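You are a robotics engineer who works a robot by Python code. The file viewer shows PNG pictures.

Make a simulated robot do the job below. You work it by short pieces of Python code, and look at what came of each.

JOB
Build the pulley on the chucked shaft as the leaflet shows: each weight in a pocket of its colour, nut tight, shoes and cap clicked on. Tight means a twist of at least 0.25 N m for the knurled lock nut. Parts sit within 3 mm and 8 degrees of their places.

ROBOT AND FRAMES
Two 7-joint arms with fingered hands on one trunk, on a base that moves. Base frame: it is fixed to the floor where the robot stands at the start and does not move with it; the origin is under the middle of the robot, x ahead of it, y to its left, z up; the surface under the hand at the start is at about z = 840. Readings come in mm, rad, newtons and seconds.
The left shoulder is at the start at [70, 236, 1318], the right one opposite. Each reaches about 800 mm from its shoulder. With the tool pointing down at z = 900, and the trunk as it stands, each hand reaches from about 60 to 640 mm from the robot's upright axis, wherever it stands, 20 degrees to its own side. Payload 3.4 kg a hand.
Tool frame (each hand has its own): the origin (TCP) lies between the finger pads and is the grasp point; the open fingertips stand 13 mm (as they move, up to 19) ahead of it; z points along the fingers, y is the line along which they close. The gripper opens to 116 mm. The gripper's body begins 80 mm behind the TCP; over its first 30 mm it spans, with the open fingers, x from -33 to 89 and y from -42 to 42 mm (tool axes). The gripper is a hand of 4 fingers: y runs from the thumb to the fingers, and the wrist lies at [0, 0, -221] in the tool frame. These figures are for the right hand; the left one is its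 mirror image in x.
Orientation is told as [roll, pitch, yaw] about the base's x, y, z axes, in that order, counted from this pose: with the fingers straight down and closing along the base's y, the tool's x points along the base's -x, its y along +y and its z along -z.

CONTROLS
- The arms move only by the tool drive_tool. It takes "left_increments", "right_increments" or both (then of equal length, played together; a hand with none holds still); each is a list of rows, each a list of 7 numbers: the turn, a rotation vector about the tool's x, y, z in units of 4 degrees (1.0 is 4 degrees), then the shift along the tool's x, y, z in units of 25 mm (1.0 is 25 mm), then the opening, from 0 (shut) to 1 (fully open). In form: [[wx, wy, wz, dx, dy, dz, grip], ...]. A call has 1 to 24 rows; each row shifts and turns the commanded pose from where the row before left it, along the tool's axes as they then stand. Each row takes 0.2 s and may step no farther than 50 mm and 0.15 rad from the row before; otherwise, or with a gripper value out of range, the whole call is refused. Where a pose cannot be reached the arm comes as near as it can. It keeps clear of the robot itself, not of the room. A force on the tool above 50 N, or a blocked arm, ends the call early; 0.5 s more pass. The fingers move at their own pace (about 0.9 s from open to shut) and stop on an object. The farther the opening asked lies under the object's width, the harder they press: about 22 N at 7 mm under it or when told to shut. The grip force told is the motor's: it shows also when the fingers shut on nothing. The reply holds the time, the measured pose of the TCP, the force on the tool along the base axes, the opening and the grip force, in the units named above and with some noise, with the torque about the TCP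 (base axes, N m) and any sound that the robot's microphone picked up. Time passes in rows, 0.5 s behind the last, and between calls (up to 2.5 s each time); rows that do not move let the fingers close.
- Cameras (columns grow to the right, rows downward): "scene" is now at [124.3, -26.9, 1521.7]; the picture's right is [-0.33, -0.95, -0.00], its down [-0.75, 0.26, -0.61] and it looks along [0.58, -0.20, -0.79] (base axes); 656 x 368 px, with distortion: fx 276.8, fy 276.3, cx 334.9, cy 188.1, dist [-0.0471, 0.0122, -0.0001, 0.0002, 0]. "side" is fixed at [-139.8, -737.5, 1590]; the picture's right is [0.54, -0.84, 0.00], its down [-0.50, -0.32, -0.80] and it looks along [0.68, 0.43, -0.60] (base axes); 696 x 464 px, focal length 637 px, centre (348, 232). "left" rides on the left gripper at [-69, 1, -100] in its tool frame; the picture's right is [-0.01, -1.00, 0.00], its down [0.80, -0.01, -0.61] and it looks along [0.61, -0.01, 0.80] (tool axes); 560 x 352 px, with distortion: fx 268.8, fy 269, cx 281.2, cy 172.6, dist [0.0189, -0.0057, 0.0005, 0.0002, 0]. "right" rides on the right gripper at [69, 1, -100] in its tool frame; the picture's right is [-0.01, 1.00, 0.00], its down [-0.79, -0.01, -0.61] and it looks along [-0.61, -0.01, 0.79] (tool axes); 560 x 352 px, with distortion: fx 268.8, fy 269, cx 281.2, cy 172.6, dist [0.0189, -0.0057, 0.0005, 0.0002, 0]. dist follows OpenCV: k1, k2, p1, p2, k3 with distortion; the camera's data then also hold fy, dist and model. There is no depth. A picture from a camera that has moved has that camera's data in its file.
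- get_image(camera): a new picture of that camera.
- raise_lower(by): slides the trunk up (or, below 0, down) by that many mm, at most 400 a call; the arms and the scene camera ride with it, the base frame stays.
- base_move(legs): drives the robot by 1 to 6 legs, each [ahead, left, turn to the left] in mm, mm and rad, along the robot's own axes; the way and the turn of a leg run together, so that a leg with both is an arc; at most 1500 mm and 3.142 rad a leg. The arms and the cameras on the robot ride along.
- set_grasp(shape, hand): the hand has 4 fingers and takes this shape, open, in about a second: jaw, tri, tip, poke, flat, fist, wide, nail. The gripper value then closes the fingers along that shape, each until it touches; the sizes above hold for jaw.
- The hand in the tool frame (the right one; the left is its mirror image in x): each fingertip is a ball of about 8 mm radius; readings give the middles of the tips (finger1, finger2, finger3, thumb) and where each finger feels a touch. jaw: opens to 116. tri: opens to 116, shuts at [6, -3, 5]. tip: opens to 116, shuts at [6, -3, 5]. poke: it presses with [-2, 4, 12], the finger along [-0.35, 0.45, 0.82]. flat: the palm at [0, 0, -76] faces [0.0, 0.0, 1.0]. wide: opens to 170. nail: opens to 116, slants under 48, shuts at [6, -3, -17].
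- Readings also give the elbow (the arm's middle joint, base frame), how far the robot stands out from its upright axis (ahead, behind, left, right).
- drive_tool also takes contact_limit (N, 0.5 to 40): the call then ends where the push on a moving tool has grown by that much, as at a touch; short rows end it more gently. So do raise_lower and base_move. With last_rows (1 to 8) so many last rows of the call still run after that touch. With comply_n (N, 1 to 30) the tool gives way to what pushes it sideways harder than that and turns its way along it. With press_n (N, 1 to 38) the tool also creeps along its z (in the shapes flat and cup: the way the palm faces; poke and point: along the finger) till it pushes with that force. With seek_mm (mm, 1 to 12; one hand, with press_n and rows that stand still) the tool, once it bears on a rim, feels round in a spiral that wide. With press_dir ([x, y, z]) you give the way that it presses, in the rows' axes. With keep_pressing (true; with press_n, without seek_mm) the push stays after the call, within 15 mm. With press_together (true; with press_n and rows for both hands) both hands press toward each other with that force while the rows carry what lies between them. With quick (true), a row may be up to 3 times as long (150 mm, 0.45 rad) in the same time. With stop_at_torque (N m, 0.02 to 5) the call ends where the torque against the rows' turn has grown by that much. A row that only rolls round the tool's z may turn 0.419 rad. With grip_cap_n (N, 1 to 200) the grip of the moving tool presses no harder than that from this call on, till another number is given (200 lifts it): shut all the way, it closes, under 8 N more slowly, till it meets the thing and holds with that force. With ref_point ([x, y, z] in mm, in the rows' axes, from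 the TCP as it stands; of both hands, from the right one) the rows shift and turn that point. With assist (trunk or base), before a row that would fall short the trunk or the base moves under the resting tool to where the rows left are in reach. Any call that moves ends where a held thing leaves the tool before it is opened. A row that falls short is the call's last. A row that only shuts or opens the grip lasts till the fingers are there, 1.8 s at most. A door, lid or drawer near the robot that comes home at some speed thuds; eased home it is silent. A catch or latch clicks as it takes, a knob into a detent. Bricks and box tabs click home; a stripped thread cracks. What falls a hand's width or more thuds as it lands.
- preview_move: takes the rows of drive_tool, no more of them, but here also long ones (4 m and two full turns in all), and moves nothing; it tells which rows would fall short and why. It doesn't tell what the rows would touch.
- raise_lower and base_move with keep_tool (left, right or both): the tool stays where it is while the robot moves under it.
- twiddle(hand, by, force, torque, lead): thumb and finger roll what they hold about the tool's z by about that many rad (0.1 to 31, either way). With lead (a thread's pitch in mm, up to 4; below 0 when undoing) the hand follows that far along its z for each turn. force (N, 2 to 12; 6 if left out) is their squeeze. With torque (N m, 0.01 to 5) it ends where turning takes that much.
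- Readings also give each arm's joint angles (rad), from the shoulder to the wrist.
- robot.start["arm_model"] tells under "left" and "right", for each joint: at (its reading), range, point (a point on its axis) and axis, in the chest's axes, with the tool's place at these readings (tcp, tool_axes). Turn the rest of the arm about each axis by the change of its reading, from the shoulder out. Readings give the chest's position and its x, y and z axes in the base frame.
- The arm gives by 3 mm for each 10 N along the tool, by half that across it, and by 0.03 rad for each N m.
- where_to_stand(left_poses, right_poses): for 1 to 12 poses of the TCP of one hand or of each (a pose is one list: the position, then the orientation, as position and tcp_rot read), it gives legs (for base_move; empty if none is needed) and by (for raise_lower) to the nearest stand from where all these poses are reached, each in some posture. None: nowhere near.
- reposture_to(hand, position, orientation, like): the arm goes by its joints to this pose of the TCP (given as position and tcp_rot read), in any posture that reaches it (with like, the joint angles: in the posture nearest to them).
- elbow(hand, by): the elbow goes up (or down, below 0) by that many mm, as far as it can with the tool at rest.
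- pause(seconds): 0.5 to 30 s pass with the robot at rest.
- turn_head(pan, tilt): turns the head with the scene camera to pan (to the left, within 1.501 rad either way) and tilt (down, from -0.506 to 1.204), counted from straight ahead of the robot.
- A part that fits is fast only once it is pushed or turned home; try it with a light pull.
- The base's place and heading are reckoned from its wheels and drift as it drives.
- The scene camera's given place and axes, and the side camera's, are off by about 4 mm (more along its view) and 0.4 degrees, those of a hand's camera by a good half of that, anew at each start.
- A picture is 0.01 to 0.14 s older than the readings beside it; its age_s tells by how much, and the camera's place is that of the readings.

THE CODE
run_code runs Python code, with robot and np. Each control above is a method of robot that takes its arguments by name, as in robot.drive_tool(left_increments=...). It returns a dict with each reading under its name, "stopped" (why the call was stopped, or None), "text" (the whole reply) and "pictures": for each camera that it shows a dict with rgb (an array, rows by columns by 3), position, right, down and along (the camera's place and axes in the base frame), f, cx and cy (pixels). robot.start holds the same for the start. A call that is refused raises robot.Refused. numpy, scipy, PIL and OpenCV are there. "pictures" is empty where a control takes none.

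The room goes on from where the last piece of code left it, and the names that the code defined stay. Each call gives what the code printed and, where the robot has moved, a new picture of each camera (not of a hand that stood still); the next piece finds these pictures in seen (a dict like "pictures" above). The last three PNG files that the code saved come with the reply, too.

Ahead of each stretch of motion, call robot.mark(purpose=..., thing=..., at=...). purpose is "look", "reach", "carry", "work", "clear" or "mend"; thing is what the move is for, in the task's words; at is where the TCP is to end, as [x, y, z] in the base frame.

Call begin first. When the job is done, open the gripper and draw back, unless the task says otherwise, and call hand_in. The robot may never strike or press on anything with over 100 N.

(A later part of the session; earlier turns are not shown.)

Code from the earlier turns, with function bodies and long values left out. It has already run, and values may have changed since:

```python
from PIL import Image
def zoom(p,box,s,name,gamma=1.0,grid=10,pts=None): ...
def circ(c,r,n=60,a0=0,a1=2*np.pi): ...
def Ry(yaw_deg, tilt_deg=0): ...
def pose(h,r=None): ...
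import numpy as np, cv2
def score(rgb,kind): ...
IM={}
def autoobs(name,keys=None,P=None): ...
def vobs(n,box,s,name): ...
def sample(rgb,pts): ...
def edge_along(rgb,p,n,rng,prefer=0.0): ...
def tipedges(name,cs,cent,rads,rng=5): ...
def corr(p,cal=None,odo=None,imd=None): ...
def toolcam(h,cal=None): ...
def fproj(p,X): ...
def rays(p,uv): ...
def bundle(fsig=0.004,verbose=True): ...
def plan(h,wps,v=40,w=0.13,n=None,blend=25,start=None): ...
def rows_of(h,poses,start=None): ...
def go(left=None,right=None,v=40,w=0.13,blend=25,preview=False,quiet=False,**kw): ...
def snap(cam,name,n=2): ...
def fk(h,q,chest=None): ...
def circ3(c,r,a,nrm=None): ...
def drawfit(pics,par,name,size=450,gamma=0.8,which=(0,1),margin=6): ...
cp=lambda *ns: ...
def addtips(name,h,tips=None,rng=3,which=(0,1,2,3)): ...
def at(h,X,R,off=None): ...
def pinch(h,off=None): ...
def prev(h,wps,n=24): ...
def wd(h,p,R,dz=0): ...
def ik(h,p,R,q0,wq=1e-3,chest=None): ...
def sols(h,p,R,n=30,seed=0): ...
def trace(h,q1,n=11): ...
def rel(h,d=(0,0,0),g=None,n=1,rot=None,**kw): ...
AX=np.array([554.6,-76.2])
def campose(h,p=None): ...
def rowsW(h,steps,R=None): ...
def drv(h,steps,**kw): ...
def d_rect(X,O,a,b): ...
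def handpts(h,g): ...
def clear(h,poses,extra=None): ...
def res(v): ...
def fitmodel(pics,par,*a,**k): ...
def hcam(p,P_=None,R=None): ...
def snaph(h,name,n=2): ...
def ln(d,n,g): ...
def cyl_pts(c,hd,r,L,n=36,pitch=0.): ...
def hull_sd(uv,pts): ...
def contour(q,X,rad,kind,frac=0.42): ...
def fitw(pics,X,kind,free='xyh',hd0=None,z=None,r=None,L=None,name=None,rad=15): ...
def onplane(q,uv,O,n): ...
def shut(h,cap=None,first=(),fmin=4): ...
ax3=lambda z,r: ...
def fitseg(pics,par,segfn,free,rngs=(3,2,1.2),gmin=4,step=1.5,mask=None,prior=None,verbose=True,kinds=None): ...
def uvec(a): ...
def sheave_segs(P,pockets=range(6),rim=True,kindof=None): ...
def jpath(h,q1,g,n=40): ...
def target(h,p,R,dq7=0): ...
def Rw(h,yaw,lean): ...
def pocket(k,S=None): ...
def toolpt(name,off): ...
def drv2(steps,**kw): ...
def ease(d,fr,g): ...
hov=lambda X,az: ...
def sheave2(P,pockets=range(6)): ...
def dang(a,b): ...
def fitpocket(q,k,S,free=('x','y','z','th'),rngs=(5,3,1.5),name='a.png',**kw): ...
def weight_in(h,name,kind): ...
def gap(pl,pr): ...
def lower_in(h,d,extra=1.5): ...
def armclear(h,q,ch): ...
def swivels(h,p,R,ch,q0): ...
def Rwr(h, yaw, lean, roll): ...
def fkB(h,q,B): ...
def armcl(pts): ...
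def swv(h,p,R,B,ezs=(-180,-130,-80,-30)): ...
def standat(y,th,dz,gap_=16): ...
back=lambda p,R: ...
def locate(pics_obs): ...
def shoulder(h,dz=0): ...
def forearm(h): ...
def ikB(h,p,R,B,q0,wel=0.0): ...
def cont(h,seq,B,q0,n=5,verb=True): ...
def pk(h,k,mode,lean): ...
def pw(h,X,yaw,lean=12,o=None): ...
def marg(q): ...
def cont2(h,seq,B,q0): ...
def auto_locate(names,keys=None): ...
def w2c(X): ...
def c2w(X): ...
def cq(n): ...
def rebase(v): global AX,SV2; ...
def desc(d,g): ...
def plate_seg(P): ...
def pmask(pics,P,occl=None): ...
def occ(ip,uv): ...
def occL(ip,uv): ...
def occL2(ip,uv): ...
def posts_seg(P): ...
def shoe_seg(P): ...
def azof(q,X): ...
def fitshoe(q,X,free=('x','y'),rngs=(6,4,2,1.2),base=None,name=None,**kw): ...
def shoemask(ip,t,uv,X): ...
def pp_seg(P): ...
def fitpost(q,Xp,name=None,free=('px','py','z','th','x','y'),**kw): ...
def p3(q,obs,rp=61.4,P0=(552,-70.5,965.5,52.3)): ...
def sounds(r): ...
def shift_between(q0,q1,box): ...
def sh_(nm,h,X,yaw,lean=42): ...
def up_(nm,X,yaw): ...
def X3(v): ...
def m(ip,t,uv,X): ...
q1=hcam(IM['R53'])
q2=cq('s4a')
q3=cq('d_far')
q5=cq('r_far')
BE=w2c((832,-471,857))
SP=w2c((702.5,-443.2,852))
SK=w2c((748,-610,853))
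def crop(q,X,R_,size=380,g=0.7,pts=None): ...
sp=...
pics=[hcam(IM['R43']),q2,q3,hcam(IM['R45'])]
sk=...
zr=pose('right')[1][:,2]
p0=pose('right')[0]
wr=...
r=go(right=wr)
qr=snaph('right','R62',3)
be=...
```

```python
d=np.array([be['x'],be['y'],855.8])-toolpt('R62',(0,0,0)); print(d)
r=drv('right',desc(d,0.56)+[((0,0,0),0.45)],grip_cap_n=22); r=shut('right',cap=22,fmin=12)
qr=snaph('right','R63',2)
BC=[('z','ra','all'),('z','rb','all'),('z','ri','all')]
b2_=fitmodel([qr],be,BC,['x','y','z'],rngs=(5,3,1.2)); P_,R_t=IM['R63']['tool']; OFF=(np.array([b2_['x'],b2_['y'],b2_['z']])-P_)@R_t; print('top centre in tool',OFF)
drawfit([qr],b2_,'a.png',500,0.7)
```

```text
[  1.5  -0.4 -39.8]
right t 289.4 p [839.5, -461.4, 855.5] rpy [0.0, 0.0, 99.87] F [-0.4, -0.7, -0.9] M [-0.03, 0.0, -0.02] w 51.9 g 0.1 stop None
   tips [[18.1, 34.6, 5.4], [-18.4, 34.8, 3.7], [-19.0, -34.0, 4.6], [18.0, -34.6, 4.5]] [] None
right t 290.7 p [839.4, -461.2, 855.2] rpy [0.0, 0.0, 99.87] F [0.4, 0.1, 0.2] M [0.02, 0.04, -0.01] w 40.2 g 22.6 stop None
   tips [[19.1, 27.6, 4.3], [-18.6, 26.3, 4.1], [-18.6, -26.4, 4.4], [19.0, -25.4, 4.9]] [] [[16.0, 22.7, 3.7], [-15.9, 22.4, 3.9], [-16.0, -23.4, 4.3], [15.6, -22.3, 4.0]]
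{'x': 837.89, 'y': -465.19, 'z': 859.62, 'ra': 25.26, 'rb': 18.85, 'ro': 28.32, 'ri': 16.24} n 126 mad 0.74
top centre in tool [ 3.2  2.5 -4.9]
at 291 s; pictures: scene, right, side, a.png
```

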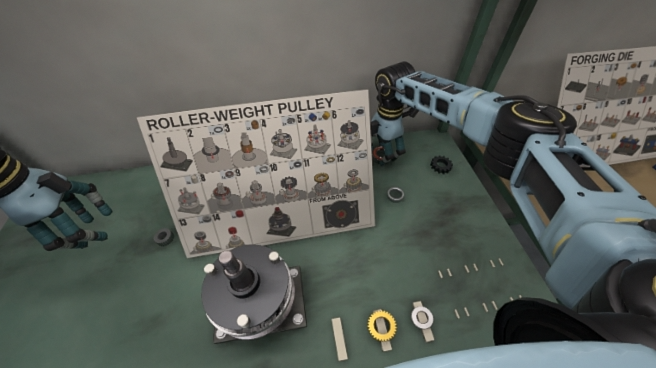

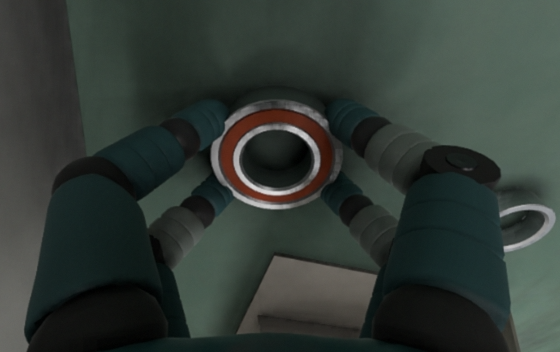

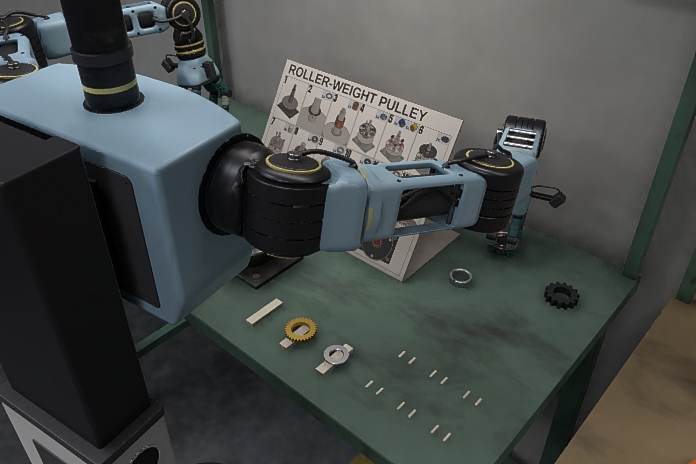

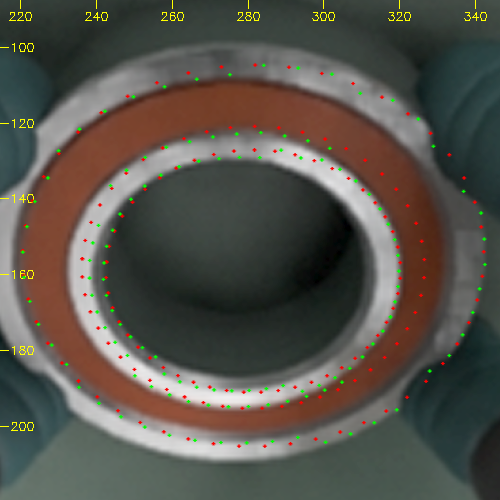

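```python
c=toolpt('R63',(0,0,-1.3)); b2_=fitmodel([qr],dict(be,x=c[0],y=c[1],z=c[2]),BC,['x','y','z'],rngs=(2.5,1.5,1.2)); P_,R_t=IM['R63']['tool']; OFF=(np.array([b2_['x'],b2_['y'],b2_['z']])-P_)@R_t; print('top centre in tool',OFF)
A=np.r_[AX,0]; p0=pose('right')[0]
wr=[(p0+[-3,-3,40],None,None,25),((770,-470,975),None,None),((630,-390,1060),Ry(110),None),(A+[10,-70,1082],Ry(120),None),(A+[0,0,1079],Ry(120),None,25)]
pl=plan('right',wr); clear('right',[(p,R,0.36) for p,R,g in pl]); print([(round(np.linalg.norm(p[:2]-AX)),round(p[2]-15.5)) for p,R,g in pl][-8:])
r=go(right=wr,preview=True); assert r['text'].startswith('every')
robot.mark(purpose='carry',thing='bearing',at=(A+[0,0,1079]).round().tolist())
r=go(right=wr)
qr=snaph('right','R64',3)
def ring_over(name,par,circles,off,top_side='all',show_=True):
    q=hcam(IM[name]); c=toolpt(name,off)
    b=fitmodel([q],dict(par,x=c[0],y=c[1],z=c[2]),circles,['x','y','z'],rngs=(2,1.2),prior=dict(z=1))
    t=fitmodel([q],dict(x=AX[0],y=AX[1],z=1057.3,r=8.5),[('z','r',top_side)],['x','y'],rngs=(6,3,1.5))
    if show_: zoom(q,(210,90,345,215),7,'a.png',0.7,pts=[b['_draw'][0][0],t['_draw'][0][0],t['_draw'][0][1]])
    P_,R_t=IM[name]['tool']; print('in tool',(np.array([b['x'],b['y'],b['z']])-P_)@R_t)
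    d=np.array([t['x']-b['x'],t['y']-b['y'],0]); print('offset',d); return d,b,t
d,b,t=ring_over('R64',be,BC,OFF,'far')
```

```text
{'x': 839.55, 'y': -462.15, 'z': 856.28, 'ra': 25.26, 'rb': 18.85, 'ro': 28.32, 'ri': 16.24} n 144 mad 0.08
top centre in tool [ 0.5  0.3 -1.5]
right clear {'leaf': 26, 'shaft': 12, 'table': 14, 'disc': 94, 'wall': 42} wrist dist 319 550
[(195, 1056), (157, 1059), (118, 1062), (83, 1065), (54, 1066), (28, 1065), (8, 1064), (0, 1064)]
20 rows; every row is in reach
right fingertips at the last pose, as now bent (base frame): [[537.0, -102.0, 1076.0], [519.0, -69.0, 1076.0], [565.0, -42.0, 1076.0], [583.0, -75.0, 1076.0]]
right t 296.2 p [550.0, -70.5, 1080.6] rpy [-0.17, 0.0, 119.86] F [0.5, -0.1, -1.3] M [0.02, -0.03, 0.0] w 40.2 g 22.5 stop None
   err [-3.4 -0.5  1.6] [0.09, -0.15, -0.14] tips [[19.4, 27.2, 3.7], [-18.6, 26.3, 4.1], [-18.6, -26.4, 4.4], [19.0, -25.4, 4.9]] q [1.777, 0.112, -1.414, 1.838, -1.328, 1.686, 1.239]
["right joints allow a turn about the tool's z of: [2.618, -4.189]"]
{'x': 550.77, 'y': -71.08, 'z': 1081.83, 'ra': 25.26, 'rb': 18.85, 'ro': 28.32, 'ri': 16.24} n 145 mad 0.10
{'x': 552.05, 'y': -69.73, 'z': 1057.3, 'r': 8.5} n 24 mad 0.21
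in tool [ 0.4 -0.  -1.5]
offset [1.3 1.3 0. ]
at 296 s; pictures: scene, right, side, a.png
```

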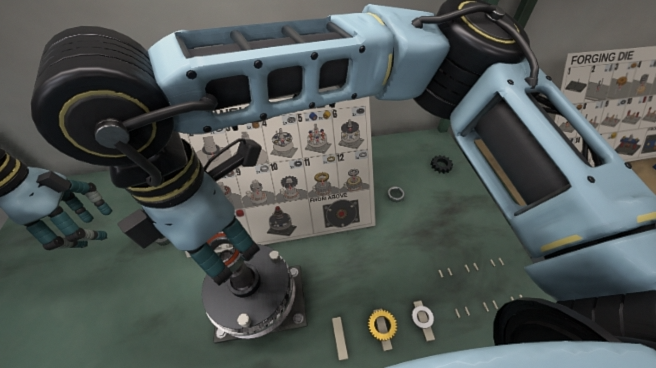

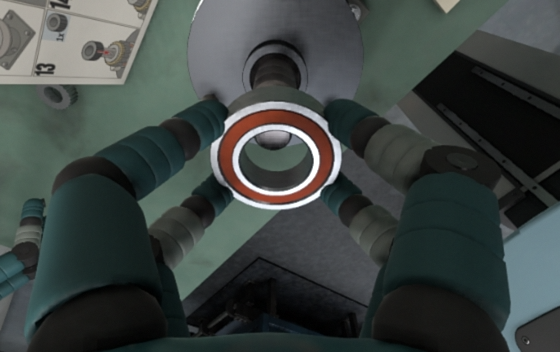

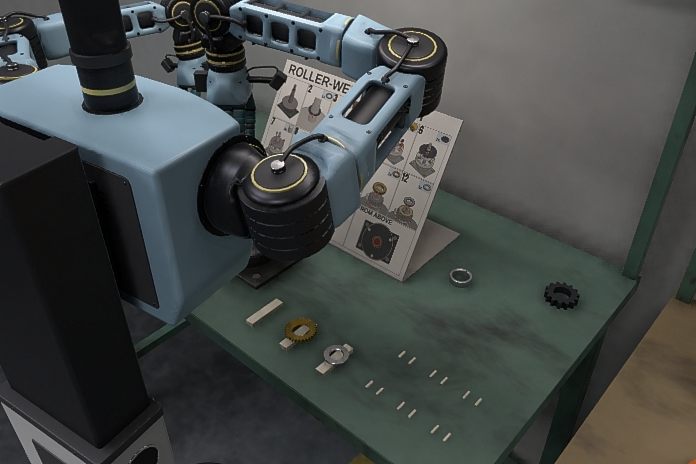

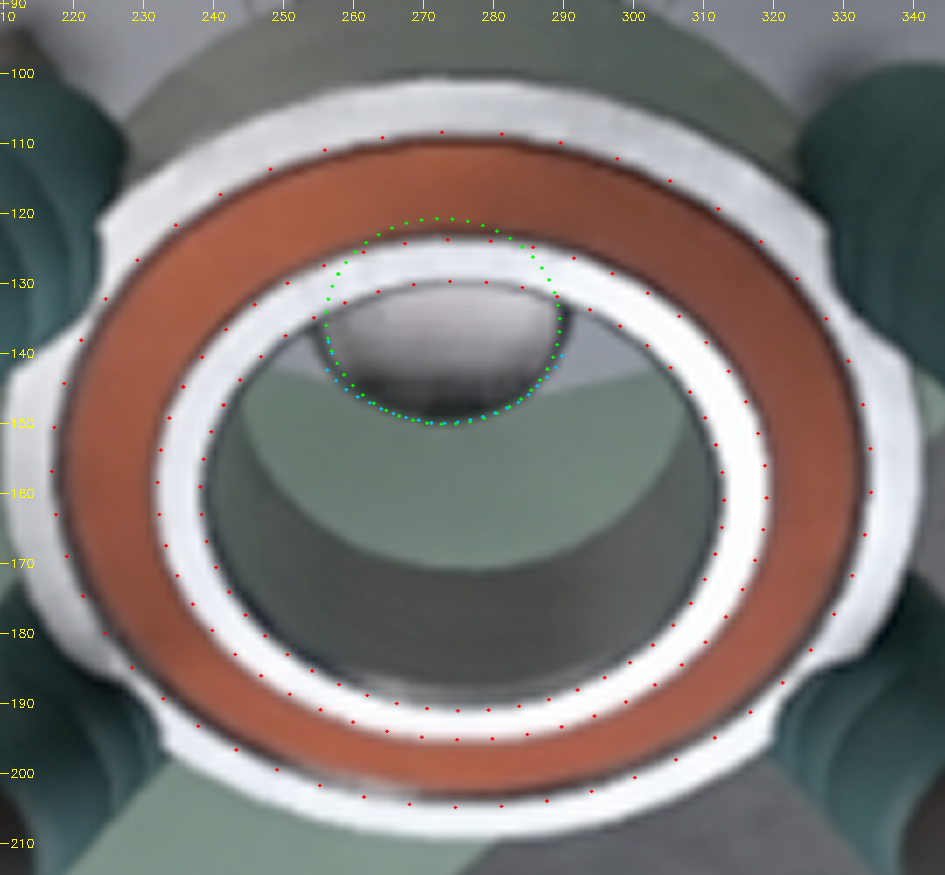

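```python
z0=pose('right')[0][2]
r=drv('right',[((1.5,1.0,-5),0)]+ease((0,0,-(z0-5-1041)),[2,2,1],0))
qr=snaph('right','R65',3)
def ring_on(name,par,circles,off,mask=None,z0=1057.0):
    q=hcam(IM[name]); c=toolpt(name,off)
    t=fitmodel([q],dict(x=c[0],y=c[1],z=z0,r=8.5),[('z','r','all')],['x','y','z'],rngs=(7,4,2,1.2),prior=dict(z=0.7))
    b=fitmodel([q],dict(par,x=c[0],y=c[1],z=c[2]),circles,['x','y','z'],rngs=(2,1.2),prior=dict(z=0.7),mask=lambda ip,uv:abs(uv[0]-fproj(q,[t['x'],t['y'],t['z']])[0][0])<30 and uv[1]>140)
    zoom(q,(200,90,355,260),5.5,'a.png',0.7,pts=[b['_draw'][0][0],t['_draw'][0][0],t['_draw'][0][1]])
    P_,R_t=IM[name]['tool']; print('in tool',(np.array([b['x'],b['y'],b['z']])-P_)@R_t)
    d=np.array([t['x']-b['x'],t['y']-b['y'],0]); print('offset',d); return d,b,t
d,b,t=ring_on('R65',be,BC,OFF)
```

```text
right t 297.7 p [552.7, -70.5, 1039.9] rpy [-0.17, 0.0, 119.86] F [0.0, 0.3, -1.6] M [-0.01, 0.02, 0.02] w 40.2 g 21.7 stop None
   tips [[19.4, 27.2, 3.7], [-18.6, 26.3, 4.1], [-18.6, -26.4, 4.4], [19.0, -25.4, 4.9]] [] [[15.4, 22.9, 3.5], [-16.3, 22.7, 3.8], [-17.4, -23.0, 3.5], [15.4, -22.0, 3.6]]
{'x': 552.73, 'y': -70.34, 'z': 1057.55, 'r': 8.5} n 49 mad 0.07
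{'x': 552.78, 'y': -71.13, 'z': 1041.55, 'ra': 25.26, 'rb': 18.85, 'ro': 28.32, 'ri': 16.24} n 107 mad 0.11
in tool [ 0.4 -0.  -1.5]
offset [-0.   0.8  0. ]
at 298 s; pictures: scene, right, side, a.png
```

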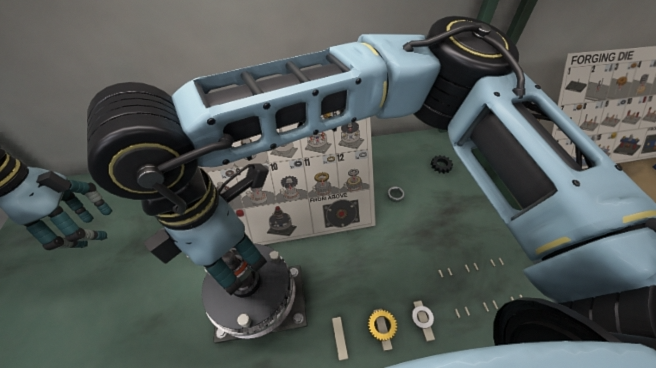

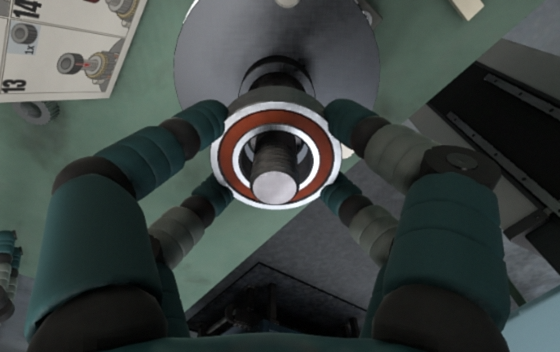

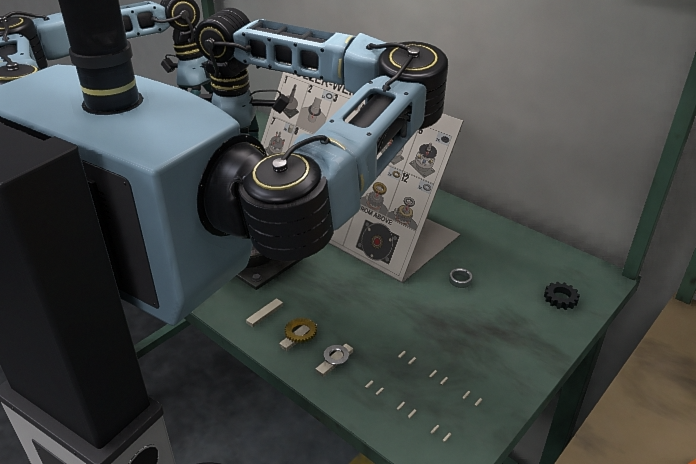

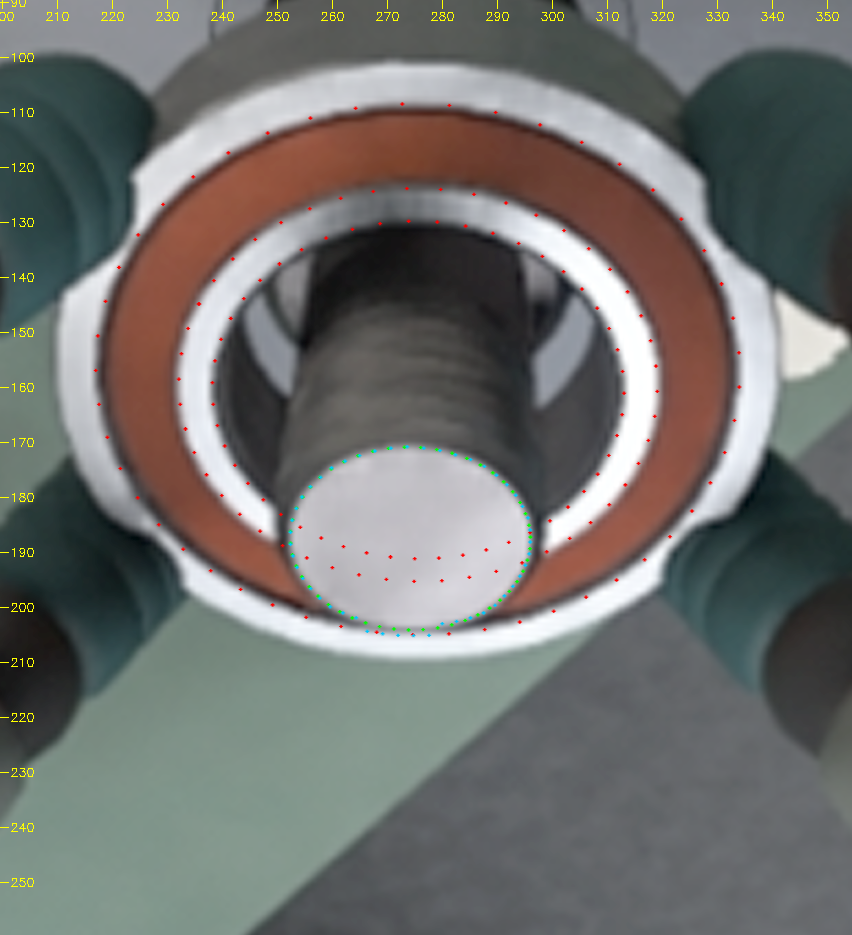

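```python
robot.mark(purpose='carry',thing='bearing',at=[553,-70,986])
r=drv('right',[((0,0.7,-3),0)]+ln((0,0,-53),12,0),contact_limit=6); sounds(r)
```

```text
right t 301.2 p [553.2, -70.0, 987.4] rpy [-0.17, -0.06, 119.86] F [-1.8, -1.0, -1.4] M [-0.02, 0.02, -0.04] w 39.3 g 21.8 stop stopped in row 13 (right hand): the force on the tool changed by as much as was asked; the commanded pose now lies on the row's line, as far along as the tool got
   tips [[19.4, 27.2, 3.7], [-18.6, 26.3, 4.1], [-18.6, -26.4, 4.4], [19.0, -25.4, 4.9]] [] [[16.1, 23.5, 4.5], [-15.3, 22.9, 3.9], [-16.9, -21.9, 4.6], [16.1, -23.3, 3.9]]
[] {}
at 301 s; pictures: scene, right, side
```

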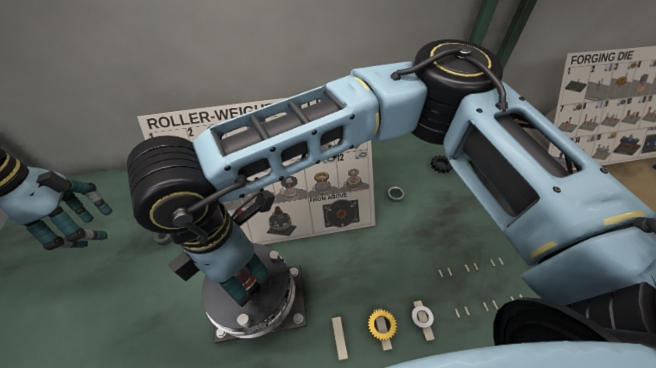

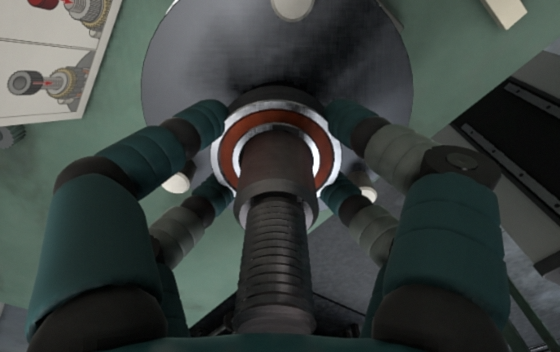

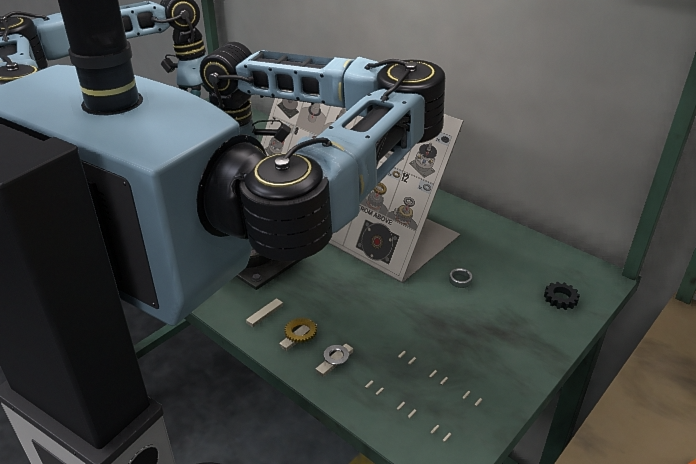

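```python
robot.mark(purpose='clear',thing='bearing',at=(pose('right')[0]+[0,0,20]).round().tolist())
r=drv('right',[((0,0,0),0.5),((0,0,7),0.5),((0,0,12),0.5)]); sounds(r)
qr=snaph('right','R66',2)
bb=fitmodel([qr],dict(be,x=AX[0],y=AX[1],z=988),BC,['x','y','z'],rngs=(3,2,1.2),mask=lambda ip,uv:abs(uv[0]-276)<42 and uv[1]>115); zoom(qr,(200,70,355,220),5.5,'b.png',0.7,pts=bb['_draw'][0])
p0=pose('right')[0]
wr=[(p0+uvec(300)*60+[0,0,3],None,0.5),((650,-400,985),Ry(105),0.42),((700,-440,925),Ry(100),0.42),((704.3,-435.8,890),Ry(100),0.42,25)]
clear('right',plan('right',wr)); r=go(right=wr,preview=True); assert r['text'].startswith('every')
robot.mark(purpose='reach',thing='steel spacer ring',at=[704,-436,854])
r=go(right=wr); forearm('right')
qr=snaph('right','R67',3)
RC=[('z','ro','all'),('z','ri','all'),(840,'ro',[(-50,50)])]
sp=fitmodel([qr],dict(x=704.3,y=-435.8,z=852,ro=19.5,ri=16),RC[:2],['x','y'],rngs=(3,2)); sp=fitmodel([qr],sp,RC,['x','y','z','ro','ri'],rngs=(2,1.2))
drawfit([qr],sp,'a.png',600,0.7)
```

```text
right t 303.2 p [552.9, -70.9, 1006.7] rpy [-0.17, -0.06, 119.86] F [0.6, 0.0, 0.2] M [0.03, 0.0, -0.05] w 58.3 g 0.0 stop None
   tips [[19.1, 37.1, 3.7], [-18.4, 36.9, 3.5], [-19.2, -37.5, 3.2], [19.6, -38.0, 4.1]] [] None
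[] {}
{'x': 553.27, 'y': -70.64, 'z': 989.94, 'ra': 25.26, 'rb': 18.85, 'ro': 28.32, 'ri': 16.24} n 48 mad 0.09
right clear {'leaf': 17, 'shaft': 14, 'table': 37, 'disc': 23, 'wall': 176} wrist dist 325 411
14 rows; every row is in reach
right fingertips at the last pose, as now bent (base frame): [[673.0, -460.0, 887.0], [666.0, -423.0, 887.0], [739.0, -409.0, 887.0], [746.0, -447.0, 887.0]]
right t 307.4 p [705.2, -434.1, 891.6] rpy [-0.06, 0.11, 100.15] F [0.2, -0.1, -0.2] M [-0.01, -0.02, 0.01] w 49.2 g 0.0 stop None
   err [0.9 1.7 1.6] [-0.1, -0.08, 0.15] tips [[18.8, 31.6, 4.3], [-18.5, 33.0, 3.9], [-19.4, -32.0, 4.7], [19.0, -32.6, 4.4]] q [1.447, 1.1, -1.681, 1.777, -1.676, 1.367, 0.52]
["right joints allow a turn about the tool's z of: [2.443, -3.491]"]
right wrist [ 704.9 -433.7 1113. ] n 760 elbow [ 458.4 -601.8 1179. ] clear 51
{'x': 702.52, 'y': -435.17, 'z': 852.0, 'ro': 19.5, 'ri': 16.0} n 96 mad 0.69
{'x': 702.62, 'y': -435.62, 'z': 853.49, 'ro': 19.53, 'ri': 16.4} n 100 mad 0.06
at 307 s; pictures: scene, right, side, b.png, a.png
```

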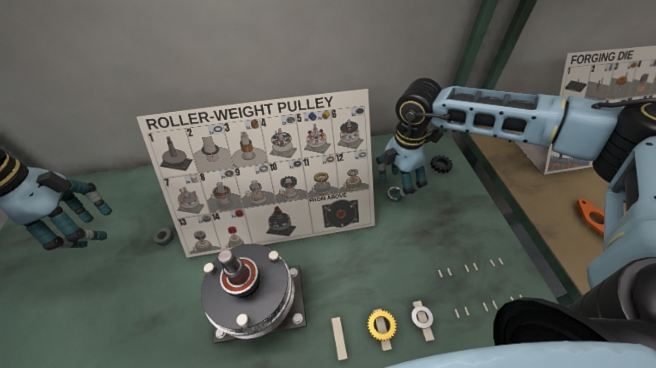

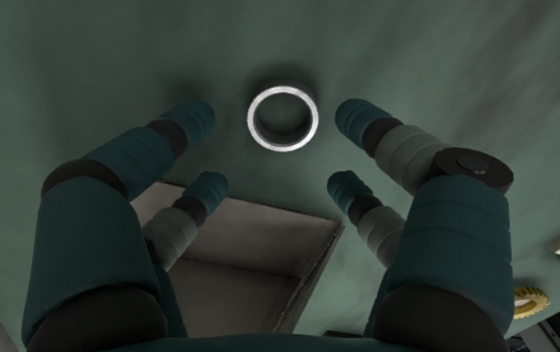

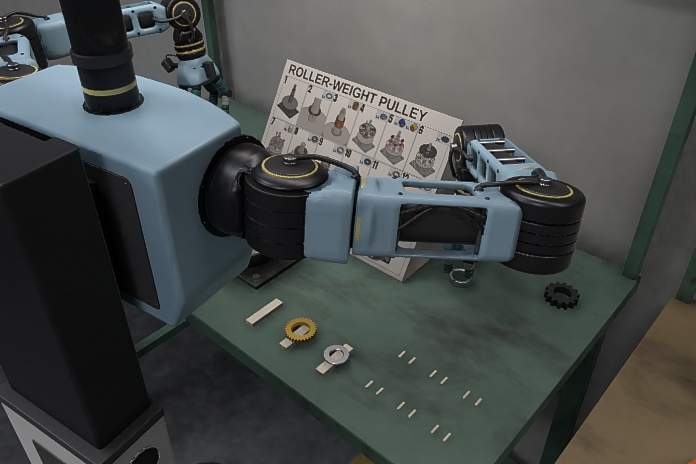

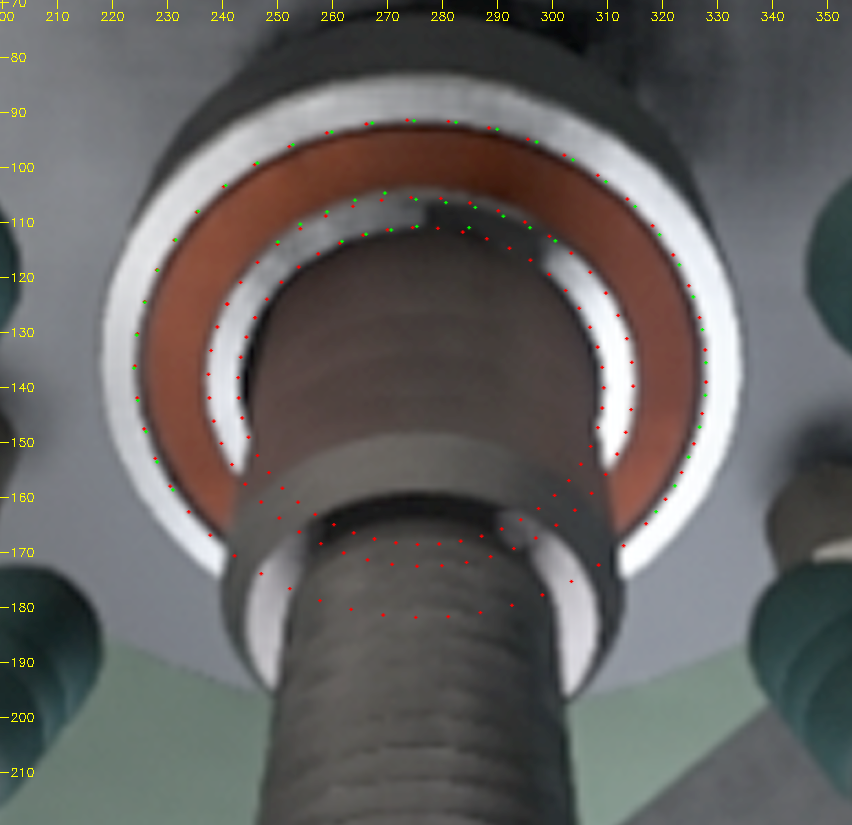

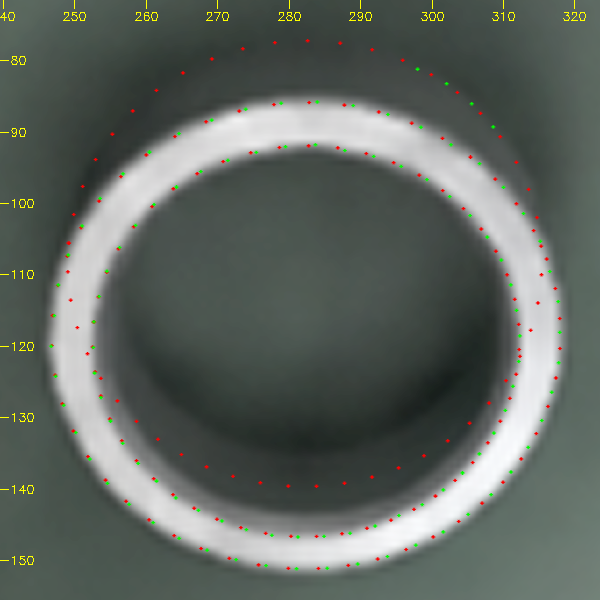

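```python
d=np.array([702.55,-435.4,854.6])-toolpt('R67',(0,0,0)); print(d)
r=drv('right',desc(d,0.42))
qr=snaph('right','R68',2); s=fitmodel([qr],dict(sp,z=852.5),RC[:2],['x','y','z'],rngs=(5,3,1.2)); P_,R_t=IM['R68']['tool']; o=(np.array([s['x'],s['y'],s['z']])-P_)@R_t; print('in tool',o)
if np.abs(o[:2]).max()<2.5 and o[2]<3.2:
    r=shut('right',cap=15,first=[((0,0,0),0.30)],fmin=9)
    qr=snaph('right','R69',2); s=fitmodel([qr],s,RC[:2],['x','y','z'],rngs=(3,2,1.2)); P_,R_t=IM['R69']['tool']; OFF=(np.array([s['x'],s['y'],s['z']])-P_)@R_t; print('in tool',OFF)
zoom(qr,(200,80,355,220),5.5,'a.png',0.7,pts=s['_draw'][0]);
```

```text
[ -3.1  -1.2 -36.5]
right t 308.8 p [702.2, -436.4, 854.1] rpy [-0.06, 0.11, 100.15] F [0.6, 0.1, -0.9] M [-0.01, -0.01, 0.0] w 49.2 g 0.0 stop None
   tips [[18.8, 31.6, 4.3], [-18.5, 33.0, 3.9], [-19.4, -32.0, 4.7], [19.0, -32.6, 4.4]] [] None
{'x': 703.03, 'y': -435.89, 'z': 852.58, 'ro': 19.53, 'ri': 16.4} n 96 mad 0.08
in tool [-0.4  0.1  2.2]
right t 311.0 p [702.3, -436.3, 854.1] rpy [-0.06, 0.11, 100.15] F [0.6, -0.2, 1.2] M [0.03, -0.01, 0.0] w 19.2 g 12.8 stop None
   tips [[19.0, 12.4, 3.3], [-18.8, 17.0, 4.9], [-18.7, -13.2, 2.9], [19.6, -14.7, 4.0]] [] [[15.0, 11.2, 5.8], [-14.9, 12.1, 3.1], [-14.9, -11.9, 6.5], [15.7, -11.2, 3.9]]
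{'x': 703.03, 'y': -436.39, 'z': 853.93, 'ro': 19.53, 'ri': 16.4} n 83 mad 0.17
in tool [0.1 0.3 0.8]
at 311 s; pictures: scene, right, side, a.png
```

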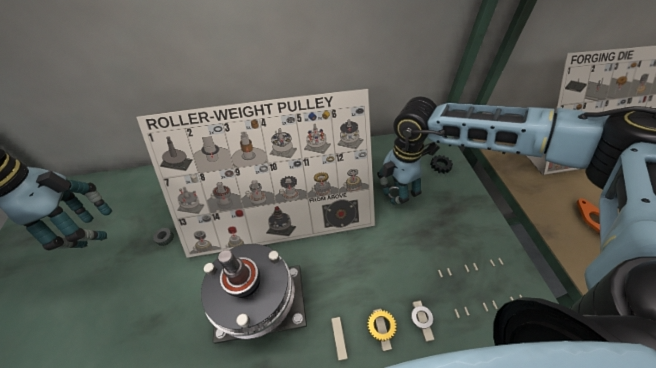

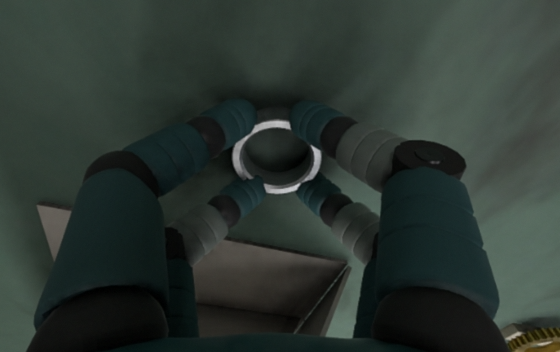

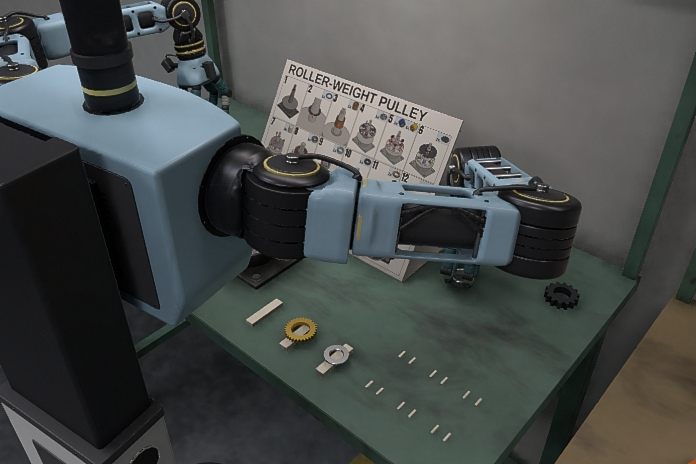

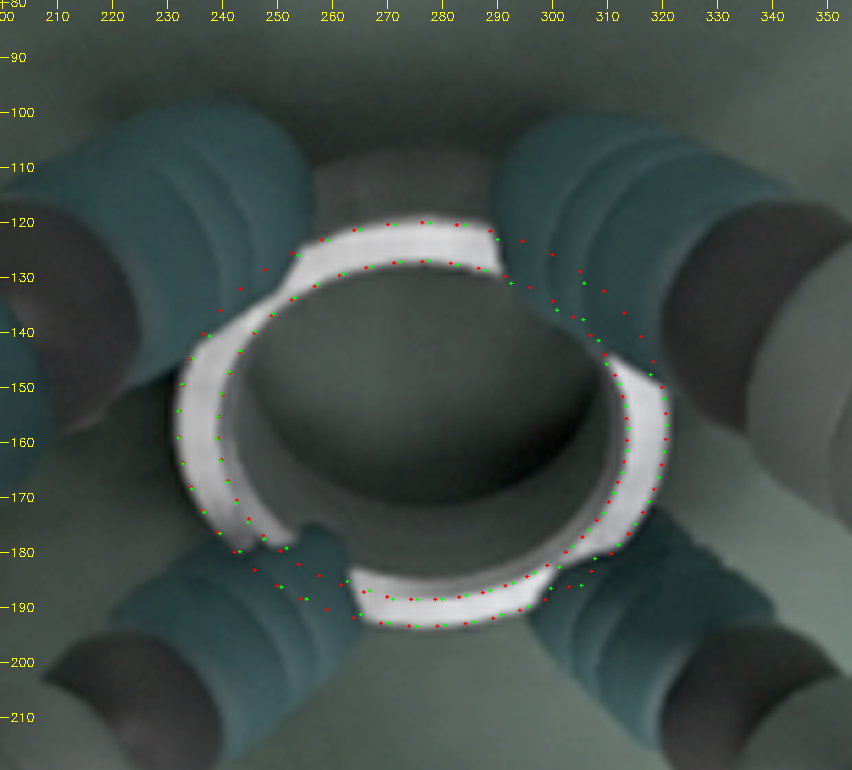

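```python
A=np.r_[552.9,-70.4,0]; AX=A[:2]; p0=pose('right')[0]
wr=[(p0+[-4,-4,40],None,None,25),((655,-430,970),None,None),((600,-320,1060),Ry(110),None),(A+[8,-65,1081],Ry(120),None),(A+[0,0,1077],Ry(120),None,25)]
pl=plan('right',wr); clear('right',[(p,R,0.17) for p,R,g in pl]); print([(round(np.linalg.norm(p[:2]-AX)),round(p[2]-14)) for p,R,g in pl][-8:])
r=go(right=wr,preview=True); assert r['text'].startswith('every')
robot.mark(purpose='carry',thing='steel spacer ring',at=(A+[0,0,1077]).round().tolist())
r=go(right=wr,grip_cap_n=7)
qr=snaph('right','R70',3); d,b,t=ring_over('R70',sp,RC[:2],OFF,'far')
```

```text
right clear {'leaf': 35, 'shaft': 8, 'table': 13, 'disc': 92, 'wall': 187} wrist dist 307 414
[(195, 1053), (157, 1057), (119, 1061), (83, 1065), (54, 1066), (27, 1065), (8, 1064), (0, 1063)]
17 rows; every row is in reach
right fingertips at the last pose, as now bent (base frame): [[551.0, -93.0, 1074.0], [529.0, -62.0, 1073.0], [555.0, -47.0, 1074.0], [576.0, -79.0, 1073.0]]
right t 316.0 p [553.0, -70.1, 1077.6] rpy [0.06, 0.06, 119.86] F [0.2, -0.2, -0.4] M [0.06, 0.01, -0.01] w 18.9 g 7.1 stop None
   err [0.1 0.3 0.6] [-0.08, 0.02, -0.14] tips [[19.1, 13.9, 3.9], [-18.8, 17.0, 4.9], [-19.7, -14.0, 3.3], [18.8, -15.9, 4.3]] q [1.836, 0.12, -1.477, 1.833, -1.285, 1.621, 1.213]
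["right joints allow a turn about the tool's z of: [2.618, -4.189]"]
{'x': 553.51, 'y': -69.74, 'z': 1076.26, 'ro': 19.53, 'ri': 16.4} n 87 mad 0.25
{'x': 552.45, 'y': -68.96, 'z': 1057.3, 'r': 8.5} n 24 mad 0.24
in tool [-0.  -0.1  1.1]
offset [-1.1  0.8  0. ]
at 316 s; pictures: scene, right, side, a.png
```

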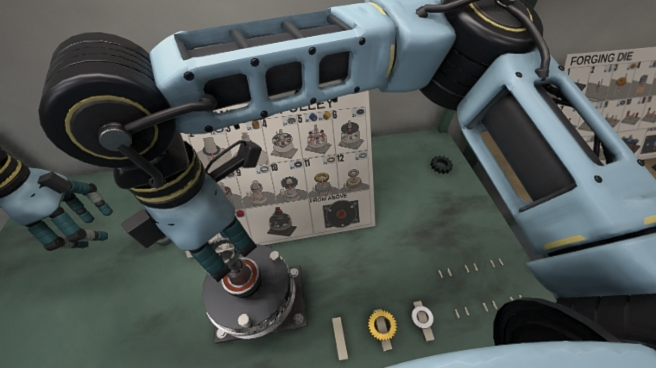

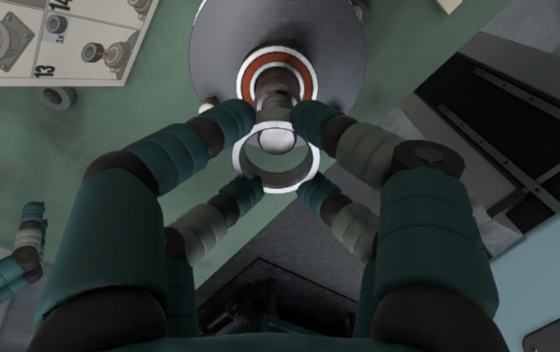

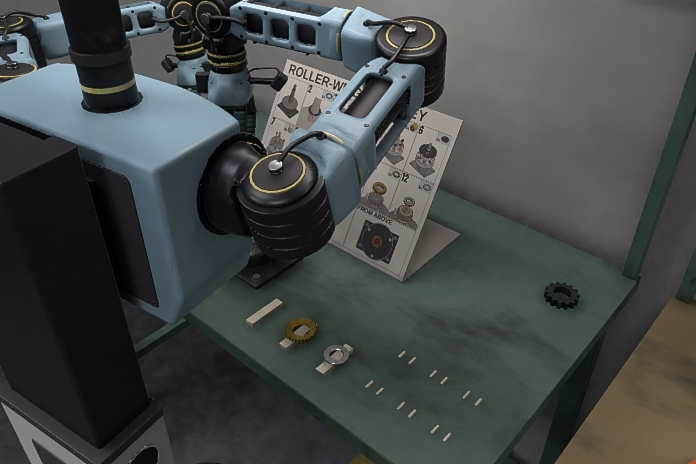

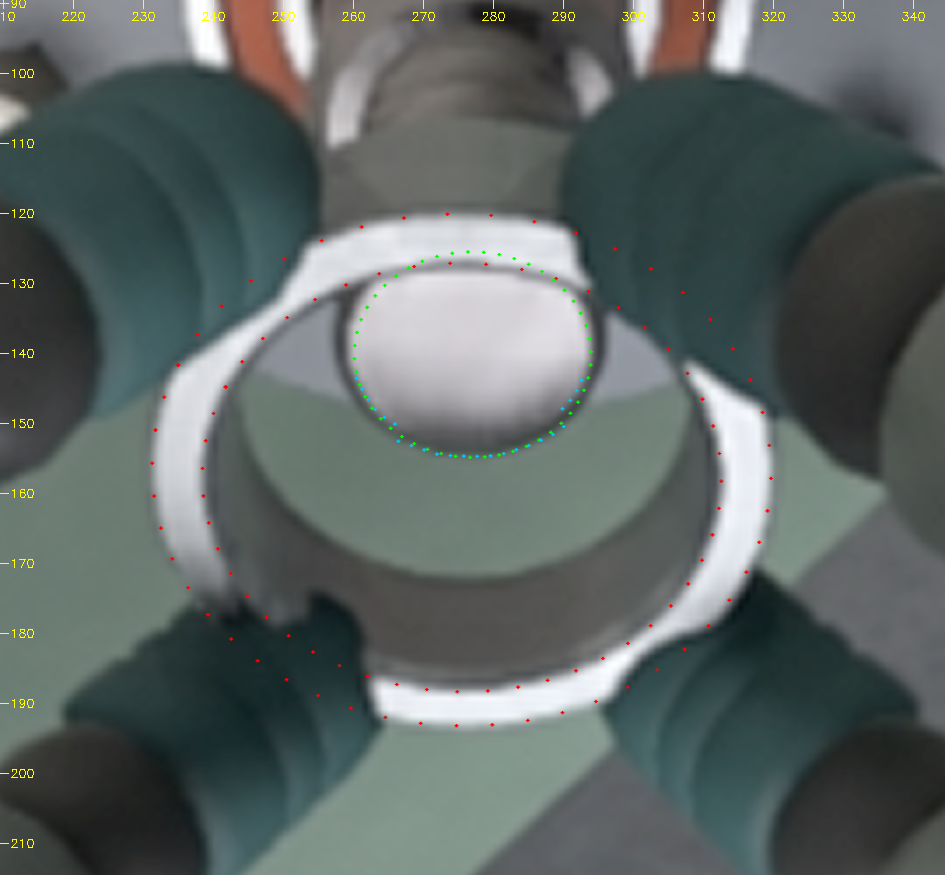

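```python
z0=pose('right')[0][2]
r=drv('right',[((-0.5,0.2,-5),0)]+ease((0,0,-(z0-5-1039)),[2,2,1],0))
qr=snaph('right','R71',3); d,b,t=ring_on('R71',sp,RC[:2],(0,-0.1,1.1))
assert np.linalg.norm(d)<2.5
robot.mark(purpose='carry',thing='steel spacer ring',at=[553,-70,1003])
r=drv('right',[(d+[0,0,-2],0)]+ln((0,0,-37),9,0),contact_limit=4); sounds(r)
qr=snaph('right','R72',2); zoom(qr,(200,70,355,220),5.5,'b.png',0.7);
```

```text
right t 317.4 p [553.1, -69.1, 1038.9] rpy [0.06, 0.06, 119.86] F [0.2, -0.2, -0.6] M [-0.02, 0.01, -0.01] w 18.2 g 6.7 stop None
   tips [[19.1, 13.9, 3.9], [-18.8, 17.0, 4.9], [-19.7, -14.0, 3.3], [18.8, -15.9, 4.3]] [] [[15.8, 11.3, 4.0], [-15.3, 12.6, 4.2], [-15.9, -10.8, 4.3], [15.7, -11.7, 4.3]]
{'x': 553.41, 'y': -70.36, 'z': 1058.91, 'r': 8.5} n 49 mad 0.07
{'x': 553.31, 'y': -68.54, 'z': 1038.52, 'ro': 19.53, 'ri': 16.4} n 59 mad 0.23
in tool [-0.  -0.1  1.2]
offset [ 0.1 -1.8  0. ]
right t 320.3 p [551.5, -70.5, 1002.3] rpy [0.06, 0.06, 119.86] F [-1.7, 3.3, -0.3] M [0.02, -0.03, 0.02] w 18.7 g 6.5 stop stopped in row 10 (right hand): the force on the tool changed by as much as was asked; the commanded pose now lies on the row's line, as far along as the tool got
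   tips [[19.1, 13.9, 3.9], [-18.8, 17.0, 4.9], [-19.7, -14.0, 3.3], [18.8, -15.9, 4.3]] [] [[16.4, 11.0, 3.7], [-15.3, 12.5, 4.2], [-16.0, -11.8, 3.9], [16.1, -12.8, 4.1]]
[] {}
at 320 s; pictures: scene, right, side, a.png, b.png
```

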